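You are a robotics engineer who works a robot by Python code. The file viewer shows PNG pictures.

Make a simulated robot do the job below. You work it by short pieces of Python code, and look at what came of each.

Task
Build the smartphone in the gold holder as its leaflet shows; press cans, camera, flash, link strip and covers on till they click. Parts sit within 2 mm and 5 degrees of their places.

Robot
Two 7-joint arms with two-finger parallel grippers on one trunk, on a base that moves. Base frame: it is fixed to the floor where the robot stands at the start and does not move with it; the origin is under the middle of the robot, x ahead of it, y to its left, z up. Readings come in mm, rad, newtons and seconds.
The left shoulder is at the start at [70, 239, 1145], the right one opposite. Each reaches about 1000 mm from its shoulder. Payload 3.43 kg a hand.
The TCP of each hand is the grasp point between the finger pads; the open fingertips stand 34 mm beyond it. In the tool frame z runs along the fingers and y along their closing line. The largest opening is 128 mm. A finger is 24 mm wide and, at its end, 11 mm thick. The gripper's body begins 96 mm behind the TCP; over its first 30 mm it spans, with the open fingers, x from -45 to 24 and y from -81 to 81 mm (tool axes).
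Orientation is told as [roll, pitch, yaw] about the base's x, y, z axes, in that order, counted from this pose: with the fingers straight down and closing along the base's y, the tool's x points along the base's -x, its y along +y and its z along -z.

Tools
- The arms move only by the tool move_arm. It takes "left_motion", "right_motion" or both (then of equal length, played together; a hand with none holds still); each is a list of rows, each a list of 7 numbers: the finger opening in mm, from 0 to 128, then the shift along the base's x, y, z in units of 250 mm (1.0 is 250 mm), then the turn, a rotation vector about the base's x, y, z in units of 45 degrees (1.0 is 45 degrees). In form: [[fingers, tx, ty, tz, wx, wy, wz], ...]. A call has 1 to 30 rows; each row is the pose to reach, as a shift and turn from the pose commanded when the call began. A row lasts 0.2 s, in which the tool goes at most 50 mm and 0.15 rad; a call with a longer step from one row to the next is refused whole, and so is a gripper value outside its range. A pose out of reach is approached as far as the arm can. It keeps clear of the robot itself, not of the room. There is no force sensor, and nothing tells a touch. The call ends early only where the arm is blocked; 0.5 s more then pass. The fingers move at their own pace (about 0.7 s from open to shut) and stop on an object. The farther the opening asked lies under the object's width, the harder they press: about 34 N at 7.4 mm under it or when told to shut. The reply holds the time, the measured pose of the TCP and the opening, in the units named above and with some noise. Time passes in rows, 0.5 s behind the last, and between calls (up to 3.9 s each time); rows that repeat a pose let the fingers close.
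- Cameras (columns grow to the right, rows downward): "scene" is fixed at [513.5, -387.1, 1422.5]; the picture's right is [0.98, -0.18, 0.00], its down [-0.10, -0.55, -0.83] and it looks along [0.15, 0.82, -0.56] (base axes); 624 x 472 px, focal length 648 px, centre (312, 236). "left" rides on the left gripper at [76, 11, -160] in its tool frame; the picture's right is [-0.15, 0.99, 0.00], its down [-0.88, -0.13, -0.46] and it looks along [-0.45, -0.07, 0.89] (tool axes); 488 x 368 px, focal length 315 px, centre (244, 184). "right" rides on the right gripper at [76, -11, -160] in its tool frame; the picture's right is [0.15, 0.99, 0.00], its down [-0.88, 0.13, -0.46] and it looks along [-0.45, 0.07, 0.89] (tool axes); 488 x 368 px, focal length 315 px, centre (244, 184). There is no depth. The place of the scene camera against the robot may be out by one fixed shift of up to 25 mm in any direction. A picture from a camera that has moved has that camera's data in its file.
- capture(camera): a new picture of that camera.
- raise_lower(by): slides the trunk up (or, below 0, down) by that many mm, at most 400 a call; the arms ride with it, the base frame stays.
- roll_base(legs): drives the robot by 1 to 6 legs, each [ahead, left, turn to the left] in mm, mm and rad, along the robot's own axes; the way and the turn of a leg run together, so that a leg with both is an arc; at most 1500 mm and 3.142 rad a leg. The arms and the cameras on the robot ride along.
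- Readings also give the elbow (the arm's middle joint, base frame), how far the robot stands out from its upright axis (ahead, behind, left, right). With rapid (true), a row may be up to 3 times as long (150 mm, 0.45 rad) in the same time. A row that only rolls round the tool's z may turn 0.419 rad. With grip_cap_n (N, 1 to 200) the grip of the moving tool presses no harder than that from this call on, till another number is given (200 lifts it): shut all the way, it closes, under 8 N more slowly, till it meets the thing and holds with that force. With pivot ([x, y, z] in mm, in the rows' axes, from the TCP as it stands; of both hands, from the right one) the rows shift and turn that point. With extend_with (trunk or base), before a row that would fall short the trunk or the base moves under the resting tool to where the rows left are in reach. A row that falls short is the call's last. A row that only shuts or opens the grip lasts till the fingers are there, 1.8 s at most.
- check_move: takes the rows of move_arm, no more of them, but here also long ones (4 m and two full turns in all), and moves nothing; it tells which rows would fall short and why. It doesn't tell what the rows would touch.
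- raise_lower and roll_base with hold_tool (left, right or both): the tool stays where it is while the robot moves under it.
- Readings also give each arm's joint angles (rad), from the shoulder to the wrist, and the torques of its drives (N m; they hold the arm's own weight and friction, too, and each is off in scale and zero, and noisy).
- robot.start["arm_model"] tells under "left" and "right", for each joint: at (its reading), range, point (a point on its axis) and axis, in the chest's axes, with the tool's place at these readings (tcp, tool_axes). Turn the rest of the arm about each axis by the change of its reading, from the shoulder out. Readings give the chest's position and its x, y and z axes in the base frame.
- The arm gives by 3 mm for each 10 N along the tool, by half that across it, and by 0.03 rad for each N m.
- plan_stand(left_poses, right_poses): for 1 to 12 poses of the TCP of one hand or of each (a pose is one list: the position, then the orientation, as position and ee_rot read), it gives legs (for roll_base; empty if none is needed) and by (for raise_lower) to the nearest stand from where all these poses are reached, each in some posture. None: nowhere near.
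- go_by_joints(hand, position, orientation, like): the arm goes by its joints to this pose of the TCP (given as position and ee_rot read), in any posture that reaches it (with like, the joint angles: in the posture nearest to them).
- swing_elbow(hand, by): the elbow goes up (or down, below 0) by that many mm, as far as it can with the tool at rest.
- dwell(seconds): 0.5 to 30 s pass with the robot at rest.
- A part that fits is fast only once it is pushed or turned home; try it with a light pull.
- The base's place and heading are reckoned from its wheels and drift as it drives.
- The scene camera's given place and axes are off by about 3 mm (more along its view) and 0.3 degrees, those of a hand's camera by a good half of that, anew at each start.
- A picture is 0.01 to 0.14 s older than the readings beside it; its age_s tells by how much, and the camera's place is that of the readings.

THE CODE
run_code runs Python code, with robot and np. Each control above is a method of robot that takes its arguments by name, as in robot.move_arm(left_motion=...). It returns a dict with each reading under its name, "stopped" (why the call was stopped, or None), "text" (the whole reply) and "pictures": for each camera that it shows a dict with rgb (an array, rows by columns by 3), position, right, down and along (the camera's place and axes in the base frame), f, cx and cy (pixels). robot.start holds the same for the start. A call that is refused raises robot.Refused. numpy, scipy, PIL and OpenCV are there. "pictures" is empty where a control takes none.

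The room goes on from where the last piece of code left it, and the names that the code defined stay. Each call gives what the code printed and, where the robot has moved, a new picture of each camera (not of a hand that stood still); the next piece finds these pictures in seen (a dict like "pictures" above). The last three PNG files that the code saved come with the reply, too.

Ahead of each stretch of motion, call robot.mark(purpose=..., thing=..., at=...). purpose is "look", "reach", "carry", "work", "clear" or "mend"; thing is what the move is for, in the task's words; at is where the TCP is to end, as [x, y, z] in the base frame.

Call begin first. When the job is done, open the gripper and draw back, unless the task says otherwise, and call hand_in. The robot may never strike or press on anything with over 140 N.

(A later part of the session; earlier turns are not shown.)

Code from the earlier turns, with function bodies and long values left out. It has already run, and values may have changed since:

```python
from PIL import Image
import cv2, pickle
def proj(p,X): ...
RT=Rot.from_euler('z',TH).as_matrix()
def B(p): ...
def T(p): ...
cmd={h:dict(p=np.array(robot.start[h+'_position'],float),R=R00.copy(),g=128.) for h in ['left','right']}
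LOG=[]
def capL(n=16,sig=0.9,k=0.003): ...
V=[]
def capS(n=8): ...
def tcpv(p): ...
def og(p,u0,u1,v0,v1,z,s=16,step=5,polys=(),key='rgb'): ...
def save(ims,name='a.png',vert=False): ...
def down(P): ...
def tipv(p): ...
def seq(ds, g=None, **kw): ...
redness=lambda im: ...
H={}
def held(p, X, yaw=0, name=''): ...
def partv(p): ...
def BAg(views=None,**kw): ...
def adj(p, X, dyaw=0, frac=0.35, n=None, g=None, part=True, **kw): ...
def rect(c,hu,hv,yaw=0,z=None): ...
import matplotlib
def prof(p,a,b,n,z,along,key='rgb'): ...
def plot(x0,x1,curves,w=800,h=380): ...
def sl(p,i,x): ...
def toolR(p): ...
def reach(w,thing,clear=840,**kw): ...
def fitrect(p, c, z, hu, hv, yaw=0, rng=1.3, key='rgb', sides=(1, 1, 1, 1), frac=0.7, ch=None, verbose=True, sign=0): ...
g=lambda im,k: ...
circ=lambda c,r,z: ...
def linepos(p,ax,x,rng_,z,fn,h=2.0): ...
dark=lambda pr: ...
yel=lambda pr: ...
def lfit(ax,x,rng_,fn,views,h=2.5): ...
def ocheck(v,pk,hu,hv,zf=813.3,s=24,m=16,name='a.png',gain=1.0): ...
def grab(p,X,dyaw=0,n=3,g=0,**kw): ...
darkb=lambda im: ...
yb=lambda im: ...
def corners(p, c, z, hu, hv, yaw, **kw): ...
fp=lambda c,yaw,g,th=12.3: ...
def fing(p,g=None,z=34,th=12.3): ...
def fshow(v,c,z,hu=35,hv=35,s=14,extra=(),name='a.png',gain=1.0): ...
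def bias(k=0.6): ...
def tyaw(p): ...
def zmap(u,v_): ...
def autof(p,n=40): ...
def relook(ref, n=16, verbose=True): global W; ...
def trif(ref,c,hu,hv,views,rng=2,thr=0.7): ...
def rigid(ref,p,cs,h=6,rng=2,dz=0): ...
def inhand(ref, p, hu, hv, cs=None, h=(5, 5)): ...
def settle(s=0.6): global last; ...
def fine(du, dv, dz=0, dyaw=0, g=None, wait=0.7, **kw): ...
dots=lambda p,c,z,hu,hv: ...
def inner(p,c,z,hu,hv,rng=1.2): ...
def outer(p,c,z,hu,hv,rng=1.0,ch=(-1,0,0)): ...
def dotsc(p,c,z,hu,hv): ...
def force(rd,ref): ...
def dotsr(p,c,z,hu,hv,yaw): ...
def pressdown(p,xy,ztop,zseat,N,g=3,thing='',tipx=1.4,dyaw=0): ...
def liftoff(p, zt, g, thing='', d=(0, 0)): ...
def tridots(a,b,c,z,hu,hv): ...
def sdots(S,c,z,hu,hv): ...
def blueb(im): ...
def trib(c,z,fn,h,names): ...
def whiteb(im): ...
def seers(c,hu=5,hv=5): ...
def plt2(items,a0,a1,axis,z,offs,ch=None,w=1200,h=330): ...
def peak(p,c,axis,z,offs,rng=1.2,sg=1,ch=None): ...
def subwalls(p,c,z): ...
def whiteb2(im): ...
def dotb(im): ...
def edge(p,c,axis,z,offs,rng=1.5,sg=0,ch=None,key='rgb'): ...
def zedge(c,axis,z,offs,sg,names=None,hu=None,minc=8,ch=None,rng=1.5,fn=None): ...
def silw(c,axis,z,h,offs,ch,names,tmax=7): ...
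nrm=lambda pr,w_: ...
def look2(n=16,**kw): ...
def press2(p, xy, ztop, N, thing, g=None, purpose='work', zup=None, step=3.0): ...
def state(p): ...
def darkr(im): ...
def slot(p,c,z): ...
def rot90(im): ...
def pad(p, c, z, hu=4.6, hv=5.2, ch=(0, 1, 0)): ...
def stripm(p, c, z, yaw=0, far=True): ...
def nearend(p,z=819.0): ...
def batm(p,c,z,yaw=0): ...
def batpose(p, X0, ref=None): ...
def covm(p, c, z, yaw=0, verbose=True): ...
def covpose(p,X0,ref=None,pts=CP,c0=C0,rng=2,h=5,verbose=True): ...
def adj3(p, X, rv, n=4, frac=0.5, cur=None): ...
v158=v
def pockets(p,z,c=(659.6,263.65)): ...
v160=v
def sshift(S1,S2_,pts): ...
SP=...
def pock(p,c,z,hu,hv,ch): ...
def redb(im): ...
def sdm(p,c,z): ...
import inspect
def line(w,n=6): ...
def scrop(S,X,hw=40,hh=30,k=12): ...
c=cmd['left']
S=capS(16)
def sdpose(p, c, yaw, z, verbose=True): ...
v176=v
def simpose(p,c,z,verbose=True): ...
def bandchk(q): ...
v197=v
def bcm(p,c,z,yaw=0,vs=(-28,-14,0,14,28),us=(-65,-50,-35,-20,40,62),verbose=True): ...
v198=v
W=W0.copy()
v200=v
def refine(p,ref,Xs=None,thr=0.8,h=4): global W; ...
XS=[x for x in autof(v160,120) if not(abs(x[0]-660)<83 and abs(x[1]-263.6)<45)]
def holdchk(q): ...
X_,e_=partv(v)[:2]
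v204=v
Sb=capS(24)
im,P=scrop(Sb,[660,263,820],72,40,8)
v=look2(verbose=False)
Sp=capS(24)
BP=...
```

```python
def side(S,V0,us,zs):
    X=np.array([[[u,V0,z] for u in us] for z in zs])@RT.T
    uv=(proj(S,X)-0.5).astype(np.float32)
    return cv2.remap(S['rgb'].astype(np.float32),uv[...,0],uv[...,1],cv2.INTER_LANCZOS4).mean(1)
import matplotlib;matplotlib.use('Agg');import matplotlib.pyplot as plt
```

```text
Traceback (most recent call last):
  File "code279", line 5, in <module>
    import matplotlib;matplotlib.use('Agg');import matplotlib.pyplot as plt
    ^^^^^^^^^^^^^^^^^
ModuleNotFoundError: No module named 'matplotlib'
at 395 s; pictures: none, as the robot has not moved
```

```python
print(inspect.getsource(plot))
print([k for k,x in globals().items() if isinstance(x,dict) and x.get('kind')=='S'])
zs=np.arange(830,806,-0.5)
P_={n:side(globals()[n],224.7,np.arange(608,642,0.5),zs) for n in('Sc','Sb','Sp')}
for i,z in enumerate(zs): print(z,*[np.round(P_[n][i]).astype(int) for n in P_])
```

```text
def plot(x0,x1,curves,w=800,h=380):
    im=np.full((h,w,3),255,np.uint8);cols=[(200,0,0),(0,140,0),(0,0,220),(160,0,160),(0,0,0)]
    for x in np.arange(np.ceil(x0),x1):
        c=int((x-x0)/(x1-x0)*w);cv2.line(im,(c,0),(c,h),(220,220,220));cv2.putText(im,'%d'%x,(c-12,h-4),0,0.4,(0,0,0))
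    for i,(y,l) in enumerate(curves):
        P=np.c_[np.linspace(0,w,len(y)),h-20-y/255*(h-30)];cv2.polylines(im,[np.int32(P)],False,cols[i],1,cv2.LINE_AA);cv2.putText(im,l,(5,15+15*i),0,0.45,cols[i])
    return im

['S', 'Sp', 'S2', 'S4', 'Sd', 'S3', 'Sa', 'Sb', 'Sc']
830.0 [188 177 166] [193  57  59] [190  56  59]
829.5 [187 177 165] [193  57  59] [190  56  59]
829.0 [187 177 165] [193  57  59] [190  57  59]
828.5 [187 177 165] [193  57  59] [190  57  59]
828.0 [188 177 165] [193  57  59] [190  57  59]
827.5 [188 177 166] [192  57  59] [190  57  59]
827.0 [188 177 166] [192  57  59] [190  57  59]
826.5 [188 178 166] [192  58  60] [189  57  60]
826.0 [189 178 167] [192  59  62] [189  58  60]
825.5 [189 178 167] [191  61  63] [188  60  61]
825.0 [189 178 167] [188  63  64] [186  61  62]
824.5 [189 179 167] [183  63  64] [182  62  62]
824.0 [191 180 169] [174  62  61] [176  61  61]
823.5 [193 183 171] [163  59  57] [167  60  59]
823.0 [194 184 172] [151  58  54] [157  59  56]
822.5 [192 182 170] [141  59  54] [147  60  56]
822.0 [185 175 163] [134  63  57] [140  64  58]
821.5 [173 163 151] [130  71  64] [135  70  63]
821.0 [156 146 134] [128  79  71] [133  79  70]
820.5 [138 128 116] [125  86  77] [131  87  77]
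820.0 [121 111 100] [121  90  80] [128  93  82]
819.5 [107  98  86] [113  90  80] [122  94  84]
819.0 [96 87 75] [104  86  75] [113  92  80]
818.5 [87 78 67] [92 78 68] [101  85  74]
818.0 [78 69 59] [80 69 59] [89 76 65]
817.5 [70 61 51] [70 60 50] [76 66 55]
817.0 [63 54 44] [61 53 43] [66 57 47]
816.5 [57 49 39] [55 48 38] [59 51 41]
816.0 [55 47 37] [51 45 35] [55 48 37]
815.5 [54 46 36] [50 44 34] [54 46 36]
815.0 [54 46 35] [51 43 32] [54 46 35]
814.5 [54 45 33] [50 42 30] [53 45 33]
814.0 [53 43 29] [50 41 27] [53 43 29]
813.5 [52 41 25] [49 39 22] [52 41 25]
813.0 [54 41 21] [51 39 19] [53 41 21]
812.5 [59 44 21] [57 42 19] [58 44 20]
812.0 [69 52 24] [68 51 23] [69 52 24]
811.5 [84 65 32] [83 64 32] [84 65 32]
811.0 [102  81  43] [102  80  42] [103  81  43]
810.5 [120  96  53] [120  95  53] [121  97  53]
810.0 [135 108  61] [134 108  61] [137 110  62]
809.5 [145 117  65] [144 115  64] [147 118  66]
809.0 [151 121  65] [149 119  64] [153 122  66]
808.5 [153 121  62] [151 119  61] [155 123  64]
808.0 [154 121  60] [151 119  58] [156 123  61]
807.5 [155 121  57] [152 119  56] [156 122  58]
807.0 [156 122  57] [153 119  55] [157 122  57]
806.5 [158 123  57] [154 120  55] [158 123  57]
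at 395 s; pictures: none, as the robot has not moved
```

```python
r=seq([[0,0,-2.3*i] for i in range(1,5)]);settle(0.5)
v=look2(verbose=False);refine(v,v160,XS);v206=v
print(force(v['rd'],v204['rd']),v['gap'])
Sq=capS(24)
sshift(Sp,Sq,BP)
def rededge(S):
    out=[]
    for u0,u1,V0,sg in((602,645,302.7,-1),(604,642,224.7,1),(680,715,224.7,1)):
        a=np.array([(u0+u1)/2,V0]);pr=prof(S,a-[0,6],a+[0,6],121,823,[[d,0] for d in np.linspace(-(u1-u0)/2,(u1-u0)/2,40)])
        y=pr[:,0]-pr[:,1];y=(y-y.min())/(y.max()-y.min());x=np.linspace(-6,6,121)
        out.append(round(float(V0+(np.interp(0.5,y[::-1],x[::-1]) if False else x[np.argmin(abs(y-0.5))])),2))
    return out
for S_ in(Sb,Sp,Sq): print(rededge(S_))
```

```text
V206 tip [660.08 263.38 823.35] W [-1.89 -2.05 29.65] n 13 med err 0.07 shift [-0.02 -0.11  0.05]
[[580.0, 217.0], [687.0, 102.0], [668.0, 160.0], [618.0, 135.0], [617.0, 177.0], [629.0, 135.0], [629.0, 178.0], [725.0, 74.0], [658.0, 99.0], [666.0, 138.0], [616.0, 127.0], [616.0, 163.0], [631.0, 163.0]]
[-5.24  6.01 59.55] 29.6
nearL (1.0, [0.0, -0.03]); nearR (0.97, [0.21, -0.25]); nearEnd (0.99, [0.04, -0.04]); Rside (0.95, [0.16, 0.0]); Lside (0.89, [-0.19, 0.01]); farR (0.99, [-0.19, -0.04]); farEnd (1.0, [-0.05, 0.02]); farL (0.93, [-0.05, -0.09]); Rside2 (0.98, [0.17, 0.06]); 
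[302.7, 223.6, 223.6]
[302.5, 223.4, 223.4]
[302.5, 223.3, 223.4]
at 397 s; pictures: scene
```

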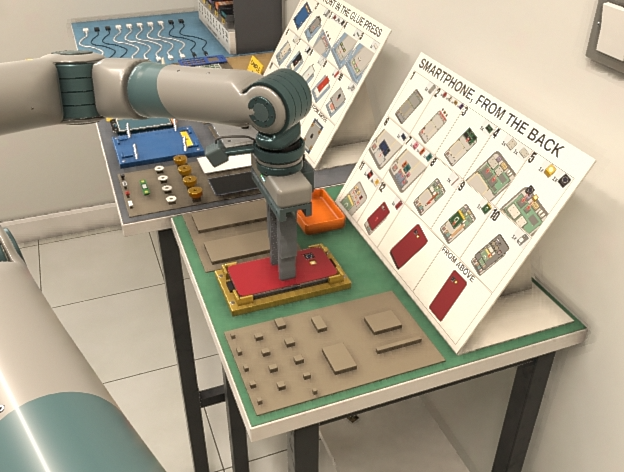

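```python
print(cmd['left'],W,len(LOG),v['name'])
p=capL(8);print(p['gap'],p['rd']['left_joint torques'],v206['rd']['left_joint torques'])
# far wall of the holes (thickness of the back cover), on its stand
cs=[]
for q in(v197,v198):
    for vv_,hw in((486.8,4),(469.8,2.5)):
        pr=prof(q,(674,vv_),(698,vv_),97,810.5,[[0,d] for d in np.linspace(-hw,hw,9)])
        cs.append(plot(674,698,[(pr[:,0],'R '+q['name']),(pr[:,1],'G'),(pr[:,2],'B')],w=760,h=260))
save([np.vstack(cs[:2]),np.vstack(cs[2:])])
# rim of the mid cover: far inner wall and notch, seen from the hand camera
save([og(v176,715,745,255,310,821.0,14,step=5),og(v160,715,745,240,295,821.0,14,step=5)],name='b.png')
print(T(v176['position']),T(v160['position']),T(v197['position']),T(v198['position']))
```

```text
{'p': array([603.17, 383.02, 827.7 ]), 'R': array([[-0.98, -0.18, -0.  ],
       [-0.18,  0.98,  0.01],
       [ 0.  ,  0.01, -1.  ]]), 'g': 30.0} [-1.89 -2.05 29.65] 196 V206
29.6 [-7.28, -2.25, -9.9, -0.88, -0.02, 2.04, 0.01] [-7.28, -2.25, -9.9, -0.88, -0.02, 2.04, 0.01]
[ 624.58  254.23 1021.02] [ 585.57  273.85 1020.35] [ 560.93  479.36 1017.23] [ 561.01  479.27 1001.87]
at 397 s; pictures: a.png, b.png
```

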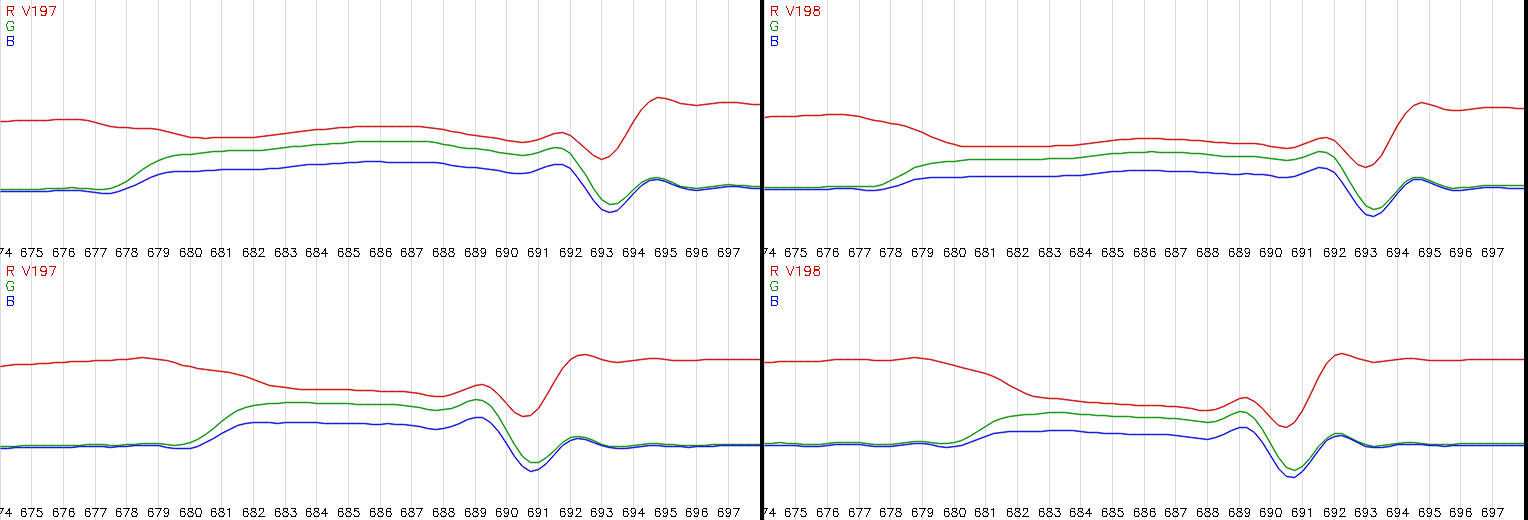

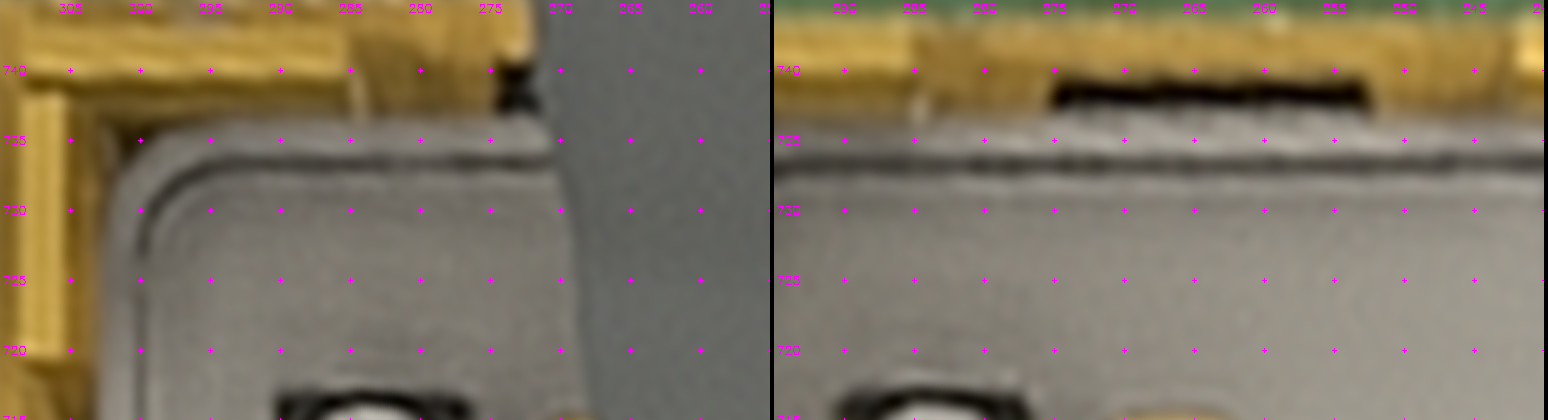

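```python
import glob,os
print(sorted(glob.glob('*.png'),key=os.path.getmtime)[-15:])
print([p['name'] for p in V[:5]])
S=capS(24)
c=np.clip(S['rgb'][150:330,335:520],0,255).astype(np.uint8)
Image.fromarray(cv2.resize(c,None,fx=6,fy=6,interpolation=cv2.INTER_LANCZOS4)).save('a.png')
save([cv2.resize(np.clip(p['rgb'],0,255).astype(np.uint8),None,fx=1.6,fy=1.6,interpolation=cv2.INTER_LANCZOS4) for p in V[:2]],name='b.png')
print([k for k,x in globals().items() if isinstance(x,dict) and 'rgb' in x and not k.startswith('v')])
```

```text
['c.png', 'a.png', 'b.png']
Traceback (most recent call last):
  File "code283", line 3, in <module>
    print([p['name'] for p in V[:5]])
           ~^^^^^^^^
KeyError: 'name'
at 397 s; pictures: none, as the robot has not moved
```

```python
S=capS(24)
c=np.clip(S['rgb'][150:330,335:520],0,255).astype(np.uint8)
Image.fromarray(cv2.resize(c,None,fx=6,fy=6,interpolation=cv2.INTER_LANCZOS4)).save('a.png')
save([cv2.resize(np.clip(p['rgb'],0,255).astype(np.uint8),None,fx=1.6,fy=1.6,interpolation=cv2.INTER_LANCZOS4) for p in V[:2]],name='b.png')
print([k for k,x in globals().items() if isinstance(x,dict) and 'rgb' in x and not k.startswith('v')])
print([T(p['position']).round(0) for p in V[:4]])
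```

```text
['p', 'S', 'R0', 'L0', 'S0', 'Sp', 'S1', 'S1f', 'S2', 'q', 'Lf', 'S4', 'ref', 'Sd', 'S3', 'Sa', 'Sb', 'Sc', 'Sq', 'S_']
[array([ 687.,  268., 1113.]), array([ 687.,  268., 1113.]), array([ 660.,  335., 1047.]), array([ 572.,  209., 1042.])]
at 397 s; pictures: a.png, b.png
```

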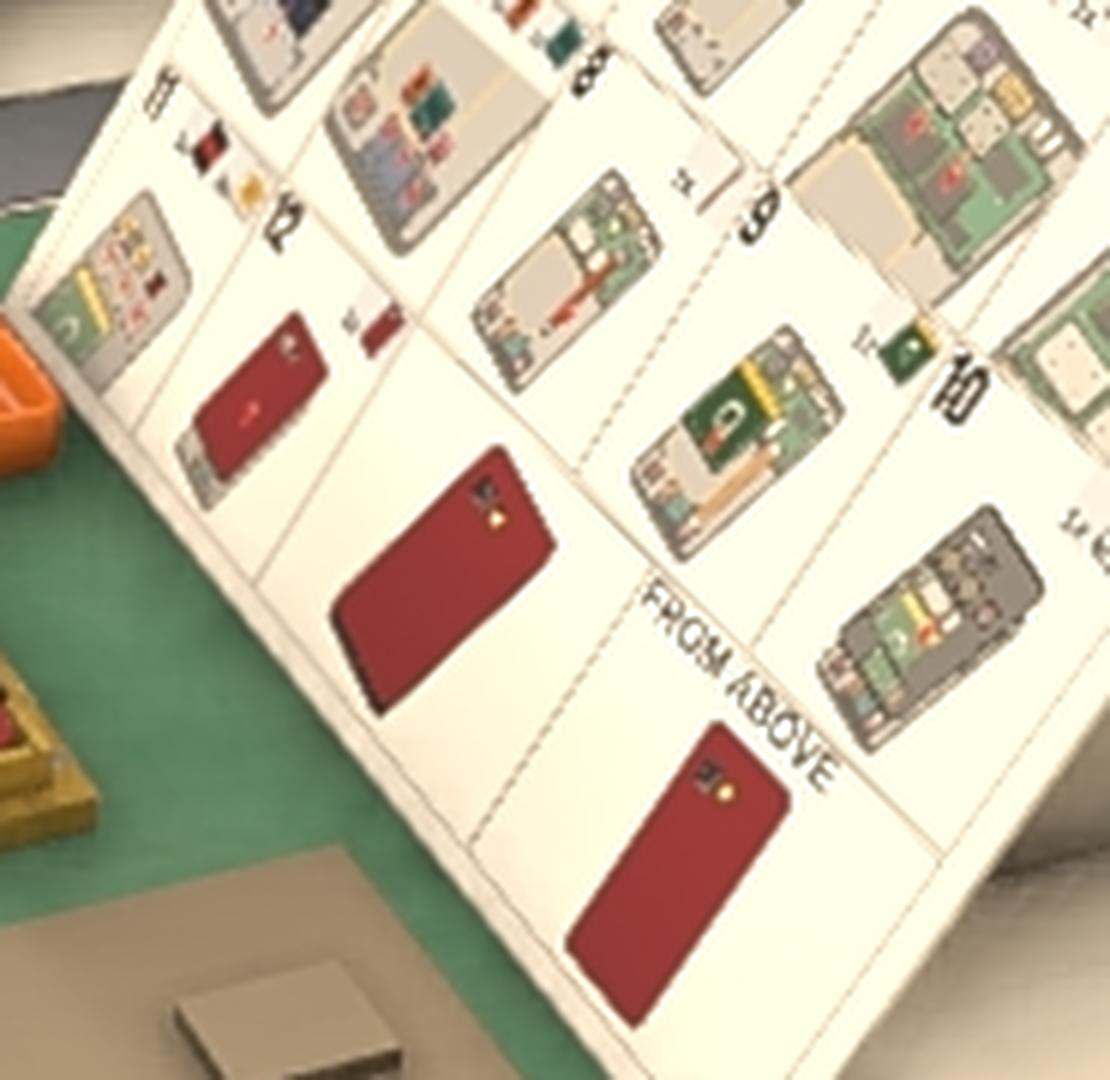

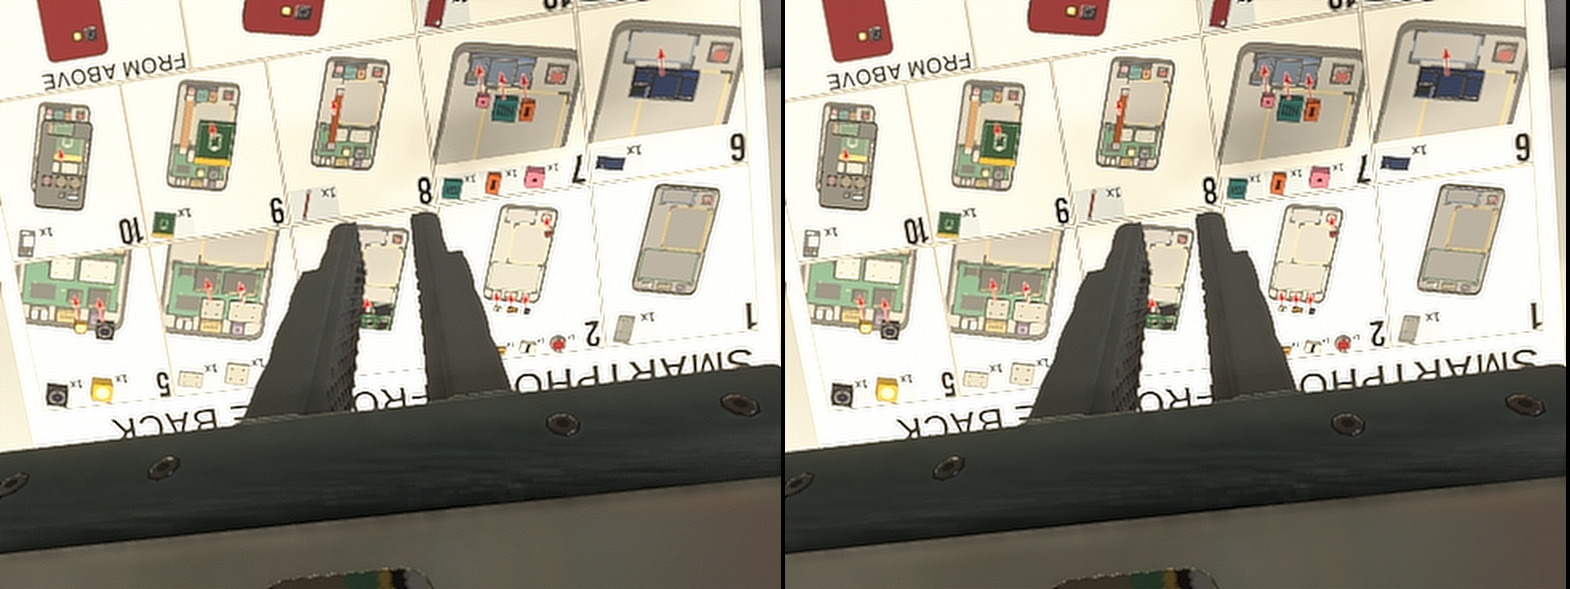

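```python
W0=np.array([-2.2,-1.5,0.4])
t=tipv(v);over=W[2]-W0[2];print(t,over)
d=np.array([659.2,263.7])-(t[:2]-(W-W0)[:2])
up=over+(827.5-t[2]);dn=over+(820.5-t[2])
robot.mark(purpose='reach',thing='back cover',at=B(np.array([659.2,263.7,820.5+34])).tolist())
r=seq([[0,0,over*0.35,30],[0,0,over*0.75,30],[0,0,over+2,30],[0,0,up,30],[d[0]*.5,d[1]*.5,up,30],[d[0],d[1],up,85],[d[0],d[1],up,85],[d[0],d[1],up-1,85],[d[0],d[1],(up+dn)/2,85],[d[0],d[1],dn,85]],grip_cap_n=200);settle(0.6)
v=look2(verbose=False);refine(v,v160,XS);v207=v
print(force(v['rd'],v204['rd']),v['gap'])
o=bcm(v,(659.0,263.7),823.0);holdchk(v)
Sr=capS(24)
for S_ in(Sb,Sp,Sq,Sr): print(rededge(S_))
save([og(v204,695,740,255,305,823.0,14),og(v,695,740,255,305,823.0,14)])
```

```text
[660.08 263.38 823.35] 29.25347883569996
V208 tip [659.99 264.09 820.31] W [-0.98 -1.08  0.21] n 14 med err 0.09 shift [0.21 0.34 0.26]
[[580.0, 217.0], [687.0, 102.0], [668.0, 160.0], [618.0, 135.0], [617.0, 177.0], [727.0, 218.0], [629.0, 135.0], [629.0, 178.0], [725.0, 74.0], [658.0, 99.0], [666.0, 138.0], [616.0, 127.0], [616.0, 163.0], [631.0, 163.0]]
[ 0.12 -0.04 -0.13] 84.8
  near [(-28, 581.85), (-14, 581.98), (0, 581.62), (14, 582.02), (28, 581.92)]
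  left [(-65, 302.8), (-50, 302.65), (-35, 302.64), (-20, 302.68), (40, 302.62), (62, 302.75)]
  right [(-65, 224.56), (-50, 224.89), (-35, 224.86), (-20, 224.81), (40, 224.65), (62, 224.3)]
  camN [(19.9, 703.13)]
  camL [(50.6, 290.97)]
  camR [(50.6, 276.32)]
  flN [(3, 704.66)]
  flL [(50.6, 271.66)]
  flR [(50.6, 261.46)]
V208 posts [308.12, 219.27] clamp [275.45, 252.04] 574.09 far 751.98 751.91
[302.7, 223.6, 223.6]
[302.5, 223.4, 223.4]
[302.5, 223.3, 223.4]
[302.7, 223.6, 223.7]
at 400 s; pictures: scene, left, a.png
```

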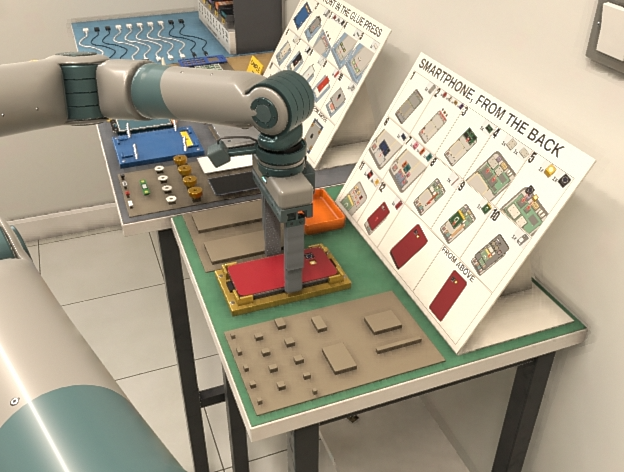

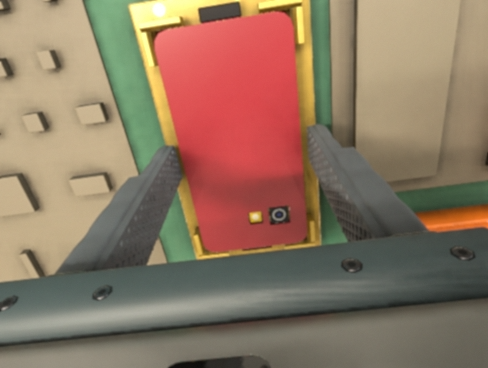

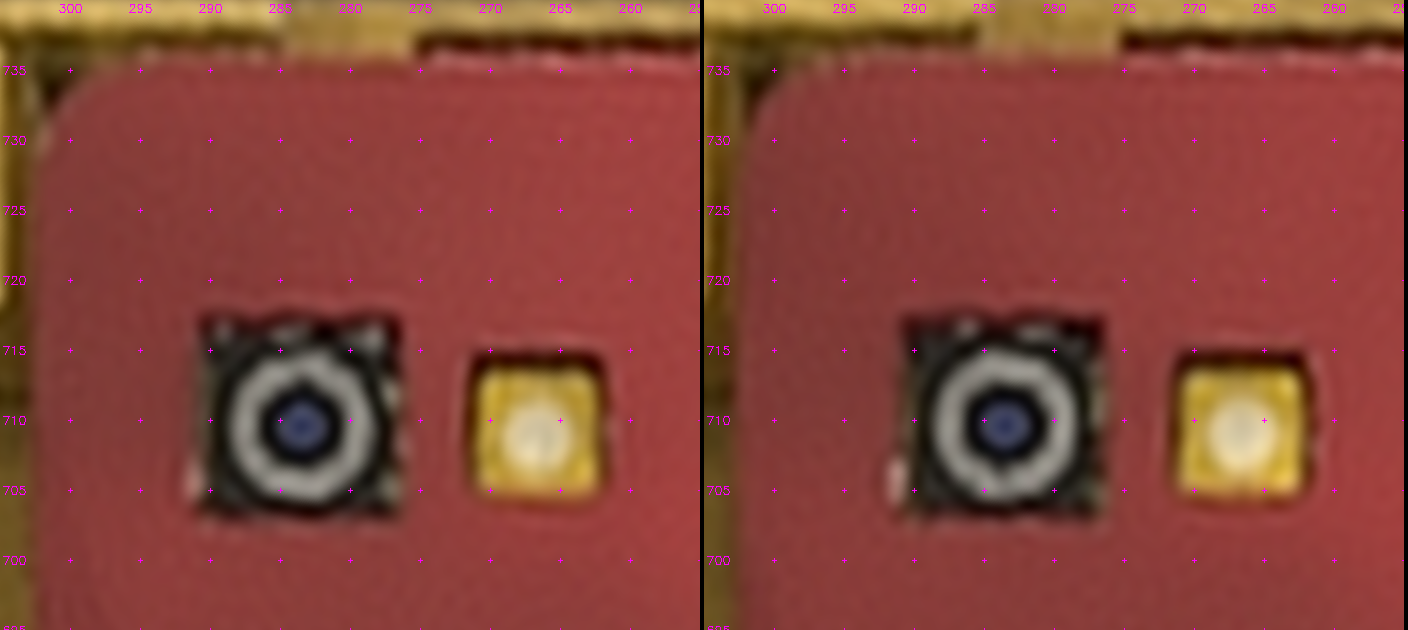

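```python
robot.mark(purpose='work',thing='back cover',at=B(tcpv(v)+[0,0,3]).tolist())
r=seq([[0,0,0,81],[0,0,0,74.5]],grip_cap_n=10);settle(0.5)
v=look2(verbose=False);refine(v,v160,XS);v209=v
o=bcm(v,(659.0,263.7),823.2,verbose=False);m={k:round(np.median([e for a,e,g in x]),2) for k,x in o.items()};print(m,v['gap'])
held(v,[m['near']+77.05,(m['left']+m['right'])/2,823.2],0,'back');H['size']=(77,39)
r=seq([[0,0,1],[0,0,2],[0,0,3]]);settle(0.6)
v=look2(verbose=False);refine(v,v160,XS);v210=v
X_,e_=partv(v)[:2];print(X_,e_,tyaw(v),force(v['rd'],v207['rd']),v['gap'])
o=bcm(v,X_,X_[2],verbose=False);print({k:round(np.median([e for a,e,g in x]),2) for k,x in o.items()})
St=capS(24);print(rededge(St))
save([scrop(S_,[660,250,820],72,30,8)[0] for S_ in(Sr,St)],vert=True)
save([og(v,695,740,255,305,X_[2],14)],name='b.png')
```

```text
V209 tip [659.81 263.47 820.15] W [-1.12 -1.78  0.05] n 14 med err 0.13 shift [0.16 0.39 0.13]
[[580.0, 217.0], [687.0, 102.0], [668.0, 160.0], [618.0, 135.0], [617.0, 177.0], [727.0, 218.0], [629.0, 135.0], [629.0, 178.0], [725.0, 74.0], [658.0, 99.0], [666.0, 138.0], [616.0, 127.0], [616.0, 163.0], [631.0, 163.0]]
{'near': np.float64(582.01), 'left': np.float64(302.67), 'right': np.float64(224.79), 'camN': np.float64(703.16), 'camL': np.float64(290.88), 'camR': np.float64(276.37), 'flN': np.float64(704.72), 'flL': np.float64(271.66), 'flR': np.float64(261.5)} 77.8
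in hand at [ 0.78  0.28 30.96]
V210 tip [658.84 264.02 823.29] W [-2.11 -1.26  0.19] n 15 med err 0.12 shift [ 0.    0.16 -0.12]
[[580.0, 217.0], [575.0, 253.0], [687.0, 102.0], [583.0, 309.0], [668.0, 160.0], [618.0, 135.0], [617.0, 177.0], [727.0, 218.0], [629.0, 135.0], [629.0, 178.0], [725.0, 74.0], [658.0, 99.0], [666.0, 138.0], [616.0, 127.0], [616.0, 163.0]]
[658.08 264.28 826.34] [ 0.06 -0.03  0.03] -0.05351996551185497 [ 0.4  -0.21 -1.66] 77.4
{'near': np.float64(580.93), 'left': np.float64(303.2), 'right': np.float64(225.3), 'camN': np.float64(702.09), 'camL': np.float64(291.41), 'camR': np.float64(277.23), 'flN': np.float64(704.16), 'flL': np.float64(271.93), 'flR': np.float64(262.3)}
[306.3, 227.2, 227.2]
at 403 s; pictures: scene, left, a.png, b.png
```

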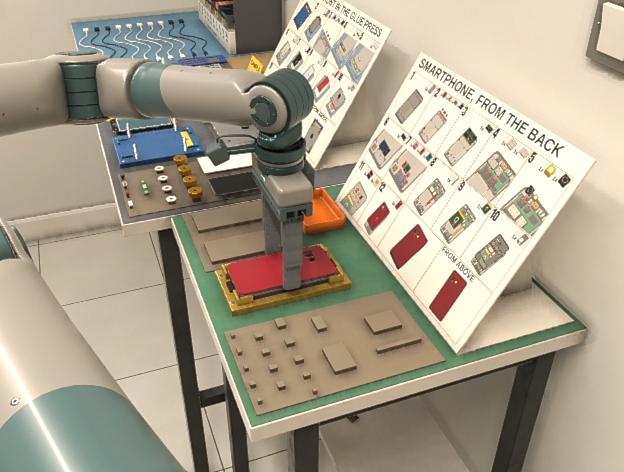

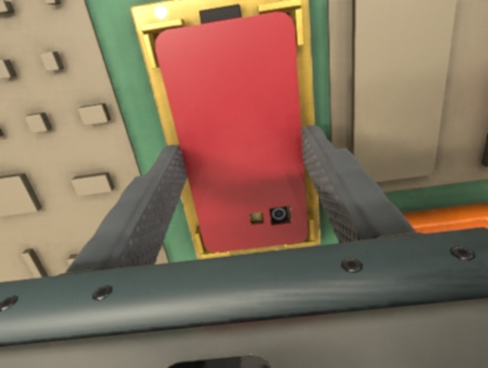

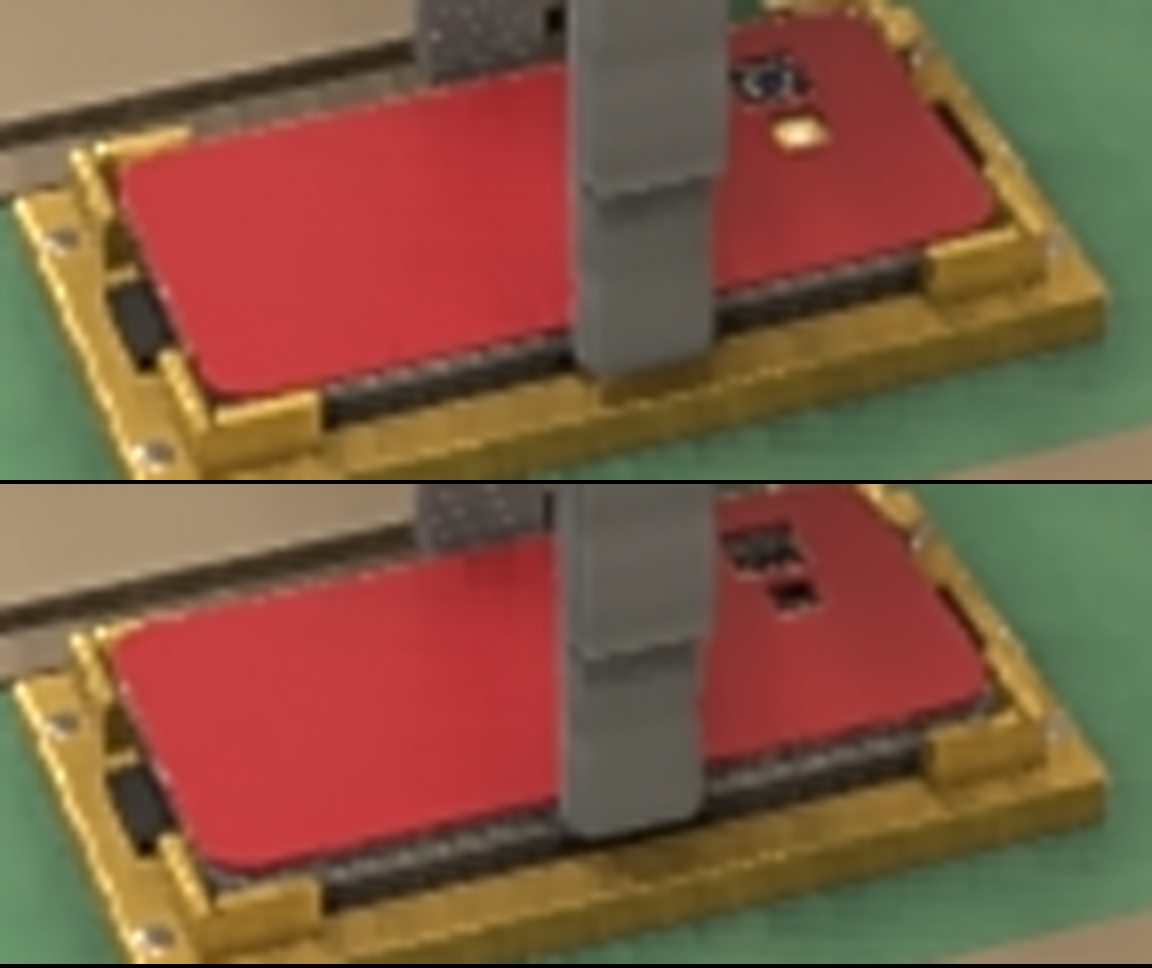

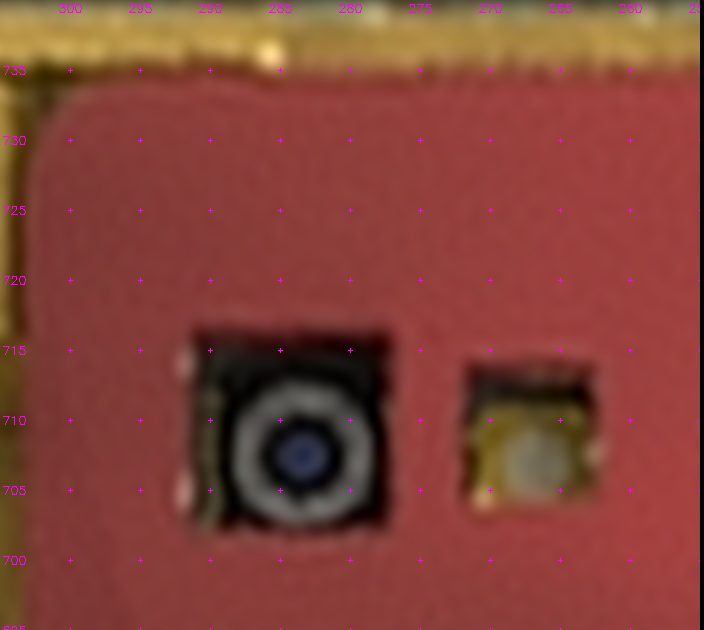

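```python
def bstate(p,z):
    o=bcm(p,partv(p)[0] if H else (659.5,263.65),z,verbose=False);m={k:float(np.median([e for a,e,g in x])) for k,x in o.items()}
    L=np.array(o['left'])[1:];R=np.array(o['right'])[1:-1]
    yaw=np.degrees((np.polyfit(L[:,0],L[:,1],1)[0]+np.polyfit(R[:,0],R[:,1],1)[0])/2)
    print(p['name'],'centre %.2f %.2f'%(m['near']+77.05,(m['left']+m['right'])/2),'width %.2f'%(m['left']-m['right']),'yaw %.2f'%yaw,'holes V %.2f %.2f'%((m['camL']+m['camR'])/2,(m['flL']+m['flR'])/2),'flN %.2f'%m['flN'])
    return m
def rlook():
    import io,contextlib
    p=look2(verbose=False);s=io.StringIO()
    with contextlib.redirect_stdout(s): refine(p,v160,XS)
    print(s.getvalue().split('\n')[0]);return p
W0=np.array([-1.9,-1.4,0.2])
robot.mark(purpose='mend',thing='back cover',at=B(tcpv(v)+[1.5,-0.6,-2.2]).tolist())
r=adj(v,np.array([659.65,263.65,824.2])+bias(0.5),0.05,n=3);settle(0.6)
v=rlook();v211=v
X_,e_=partv(v)[:2];print(X_,e_,force(v['rd'],v207['rd']));bstate(v,X_[2]);holdchk(v)
print('mid cover before/after its click');covpose(v158,[659.2,263.6,820.1]);covpose(v160,[659.8,263.6,818.9])
```

```text
V211 tip [660.65 263.23 821.36] W [-1.74 -1.55  0.4 ] n 14 med err 0.13 shift [ 0.34  0.06 -0.34]
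[659.9  263.48 824.41] [0.16 0.02 0.  ] [-0.89  0.3  -0.59]
V211 centre 660.04 263.47 width 77.89 yaw -0.07 holes V 283.40 266.40 flN 705.61
V211 posts [308.17, 219.4] clamp [275.41, 251.99] 574.06 far 753.14 753.01
mid cover before/after its click
V158 6 [659.51 263.73 820.27  -0.12   0.1    0.  ] rms 0.04
V160 6 [659.72 263.55 819.17  -0.29   0.1    0.03] rms 0.04
at 404 s; pictures: scene
```

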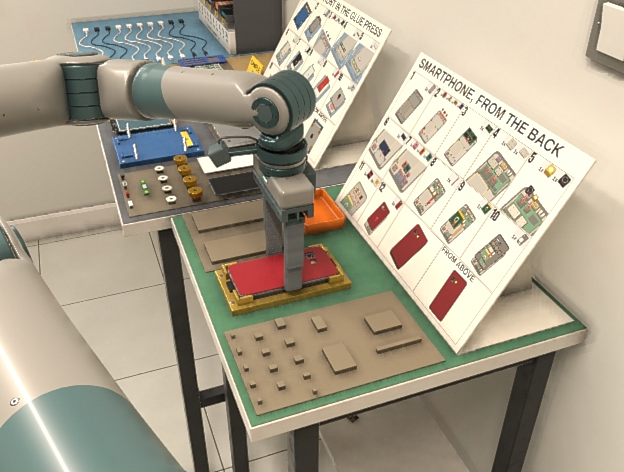

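```python
r=seq([[-0.12,0.1,-0.7],[-0.12,0.1,-1.7]]);settle(0.6)
v=rlook();v212=v
X_,e_=partv(v)[:2];print(X_,e_,force(v['rd'],v207['rd']));bstate(v,X_[2]);holdchk(v)
Su=capS(24);print(rededge(Su),rededge(Sr))
save([og(v,695,740,255,305,823.0,14)])
```

```text
V212 tip [660.   263.4  820.19] W [-2.23 -1.39  0.93] n 14 med err 0.13 shift [0.03 0.21 0.17]
[659.25 263.66 823.24] [0.01 0.08 0.  ] [-1.57  0.27  0.86]
V212 centre 659.29 263.64 width 77.89 yaw -0.06 holes V 283.54 266.49 flN 704.93
V212 posts [308.19, 219.32] clamp [275.4, 252.01] 574.11 far 751.81 751.41
[302.9, 223.8, 223.8] [302.7, 223.6, 223.7]
at 405 s; pictures: scene, a.png
```

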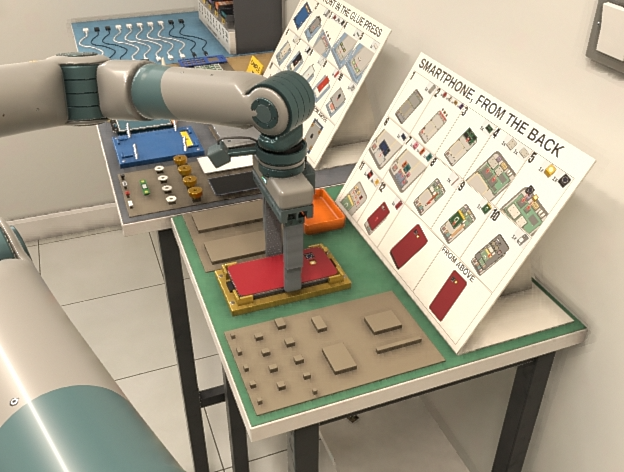

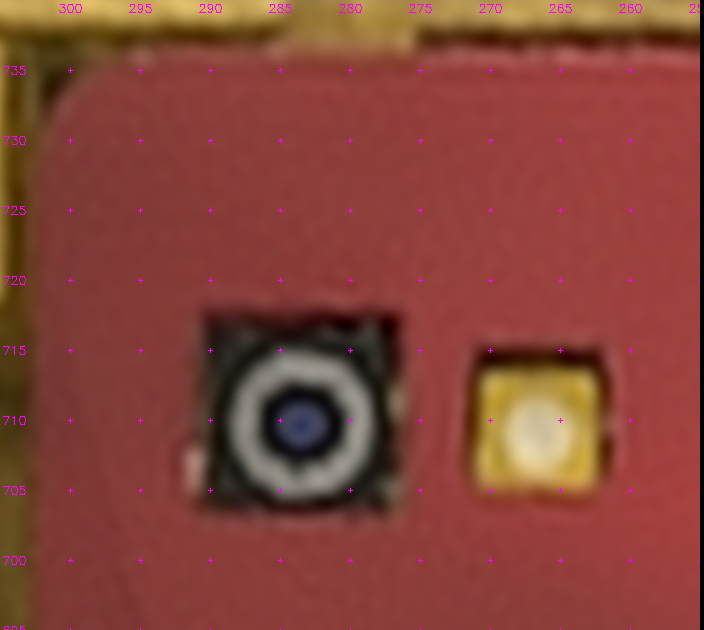

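```python
r=seq([[0.25,0,0],[0.45,0,0]]);settle(0.5)
v=rlook();v213=v
X_,e_=partv(v)[:2];print(X_,e_,force(v['rd'],v207['rd']));bstate(v,X_[2]);holdchk(v)
```

```text
V213 tip [659.9  263.44 820.07] W [-2.77 -1.34  0.81] n 14 med err 0.13 shift [-0.01  0.31  0.17]
[659.16 263.71 823.12] [-0.01  0.1   0.02] [-2.26  0.42 -0.29]
V213 centre 659.13 263.72 width 77.90 yaw -0.08 holes V 283.62 266.56 flN 704.72
V213 posts [308.25, 219.26] clamp [275.48, 252.05] 574.09 far 751.54 751.17
at 406 s; pictures: scene
```

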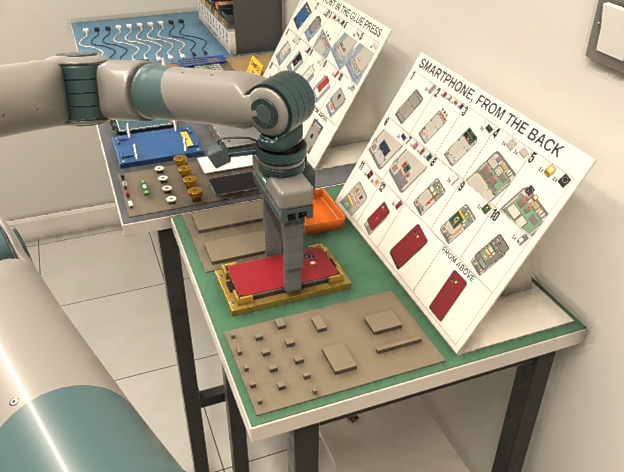

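```python
robot.mark(purpose='clear',thing='back cover',at=B(tcpv(v)).tolist())
r=seq([[0,0,0,83.5]],grip_cap_n=200);settle(0.4)
v=rlook();v214=v;H.clear();bstate(v,823.2)
Sv=capS(24);print(rededge(Sv))
def endpress(p,xy,N,g,ztop=823.2,W1=None,thing='back cover'):
    t=tipv(p);over=max(0,W[2]-W0[2]-0.8) and W[2]-W0[2]
    d=np.array(xy)-(t[:2]-(W-W0)[:2]);g0=cmd['left']['g'];base=t[2]-(W[2]-W0[2])
    up=829-base;dn=ztop+0.3-N/2.03-base;rows=[]
    if over: rows+=[[0,0,over*0.35,g0],[0,0,over*0.75,g0],[0,0,over+2,g0]]
    else: rows+=[[0,0,up*0.55,g0]]
    rows+=[[0,0,up,g0]]
    n=max(3,int(np.ceil(np.linalg.norm(d)/22))+1)
    for i in range(1,n+1):
        s=i/n;s=3*s*s-2*s**3;rows.append([d[0]*s,d[1]*s,up,g0 if i<2 else g])
    z1=ztop+1.5-base;rows+=[[d[0],d[1],(up+z1)/2,g],[d[0],d[1],z1,g]]
    n=int(np.ceil((z1-dn)/3.0));rows+=[[d[0],d[1],z1+(dn-z1)*i/n,g] for i in range(1,n+1)]
    robot.mark(purpose='work',thing=thing,at=B(np.array([xy[0],xy[1],ztop+34])).tolist())
    r=seq(rows,grip_cap_n=200);settle(0.5);return r
W0=np.array([-2.2,-1.4,0.2])
r=endpress(v,(604,263.65),55,42)
v=rlook();v215=v
print(force(v['rd'],v207['rd']),v['gap'])
Sw=capS(24);print(rededge(Sw))
sshift(Sv,Sw,BP)
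save([scrop(S_,[660,255,820],72,36,8)[0] for S_ in(Sv,Sw)],vert=True)
```

```text
Traceback (most recent call last):
  File "code290", line 2, in <module>
    r=seq([[0,0,0,83.5]],grip_cap_n=200);settle(0.4)
                                         ~~~~~~^^^^^
  File "code82", line 4, in settle
    last=robot.dwell(seconds=s);return last
Refused: 0.4 is not a number from 0.5 to 30
at 407 s; pictures: scene, left
```

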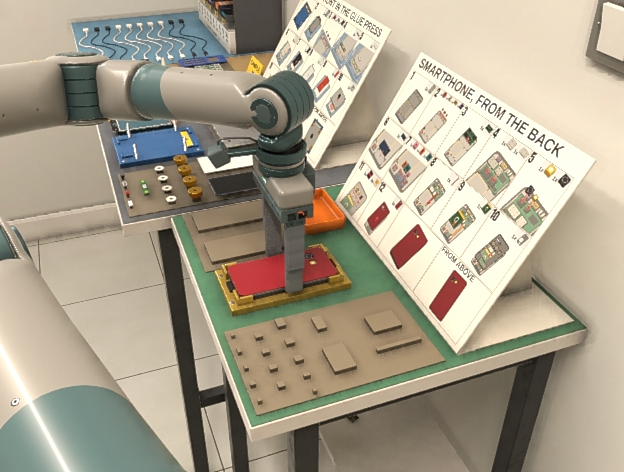

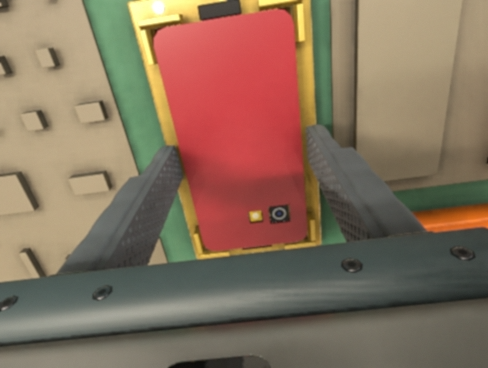

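```python
v=rlook();v214=v;H.clear();bstate(v,823.2)
Sv=capS(24);print(rededge(Sv))
# near and far ends: back cover against the mid cover, by brightness profiles
cs=[]
for q,z in((v160,821),(v,823.2)):
    for (a,b,vv_) in((576,590,263.5),(729,743,263.5)):
        pr=prof(q,(a,vv_),(b,vv_),57,z,[[0,d] for d in np.linspace(-8,8,17)])
        cs.append(plot(a,b,[(pr[:,0],'R '+q['name']),(pr[:,1],'G'),(pr[:,2],'B')],w=700,h=260))
save([np.vstack(cs[0::2]),np.vstack(cs[1::2])])
```

```text
V214 tip [661.11 263.88 819.68] W [-1.8  -0.76  0.42] n 14 med err 0.12 shift [0.4  0.08 0.01]
V214 centre 658.92 263.72 width 77.86 yaw -0.08 holes V 283.66 266.59 flN 704.67
[302.7, 223.7, 223.6]
at 407 s; pictures: a.png
```

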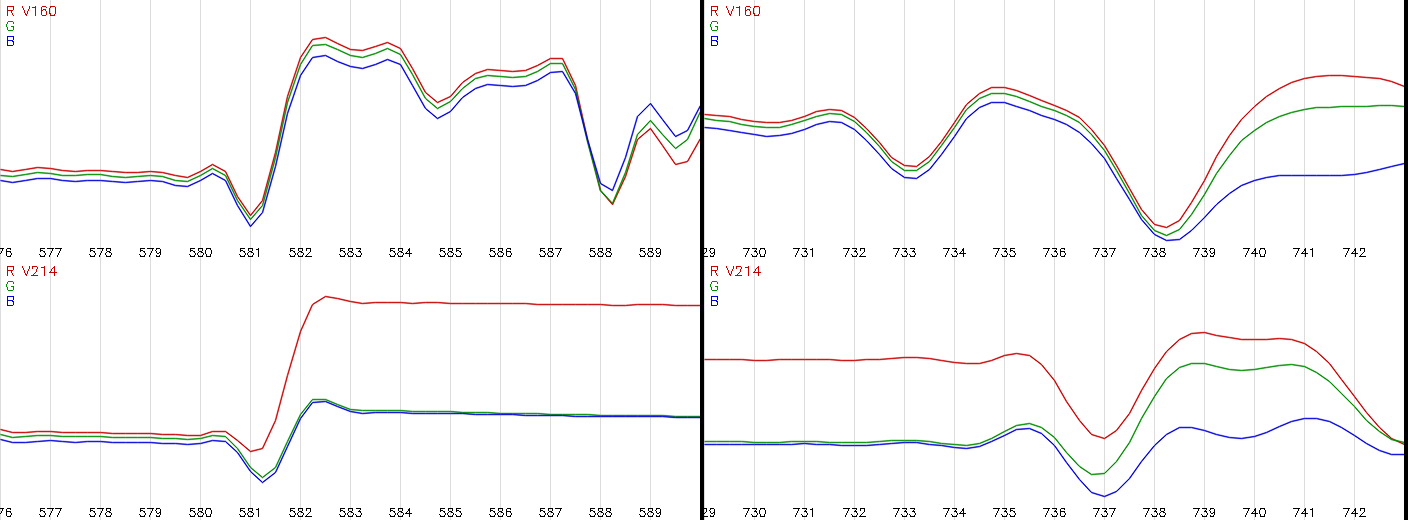

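```python
def endpress(p,xy,N,g,ztop=823.2,thing='back cover'):
    t=tipv(p);over=W[2]-W0[2]
    d=np.array(xy)-(t[:2]-(W-W0)[:2]);g0=cmd['left']['g'];base=t[2]-over
    up=828.5-base;dn=ztop+0.3-N/2.03-base;rows=[]
    if over>3: rows+=[[0,0,over*0.35,g0],[0,0,over*0.75,g0],[0,0,over+2,g0]]
    else: rows+=[[0,0,up*0.55,g0]]
    rows+=[[0,0,up,g0]]
    n=max(3,int(np.ceil(np.linalg.norm(d)/22))+1)
    for i in range(1,n+1):
        s=i/n;s=3*s*s-2*s**3;rows.append([d[0]*s,d[1]*s,up,g0 if i<2 else g])
    z1=ztop+1.5-base;rows+=[[d[0],d[1],(up+z1)/2,g],[d[0],d[1],z1,g]]
    n=int(np.ceil((z1-dn)/3.0));rows+=[[d[0],d[1],z1+(dn-z1)*i/n,g] for i in range(1,n+1)]
    robot.mark(purpose='work',thing=thing,at=B(np.array([xy[0],xy[1],ztop+34])).tolist())
    r=seq(rows,grip_cap_n=200);settle(0.5);return r
W0=np.array([-2.2,-1.3,0.2])
r=endpress(v,(603.5,263.65),55,42)
v=rlook();v215=v
print(force(v['rd'],v207['rd']),v['gap'])
Sw=capS(24);print(rededge(Sw))
sshift(Sv,Sw,BP)
save([scrop(S_,[660,255,820],72,36,8)[0] for S_ in(Sv,Sw)],vert=True)
```

```text
V215 tip [603.64 263.73 822.87] W [-2.28 -1.27 26.67] n 9 med err 0.55 shift [ 0.17 -0.03  0.09]
[-9.49  5.23 60.06] 41.4
[301.4, 222.5, 223.6]
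nearL (0.79, [0.18, 0.04]); nearR (0.74, [0.03, -0.53]); nearEnd None; Rside (0.86, [2.41, -0.53]); Lside (0.38, [1.63, -2.55]); farR (0.95, [-0.66, -0.07]); farEnd (0.98, [0.23, 0.2]); farL (0.42, [-0.59, 1.92]); Rside2 (0.97, [0.23, 0.04]);
at 411 s; pictures: scene, left, a.png
```

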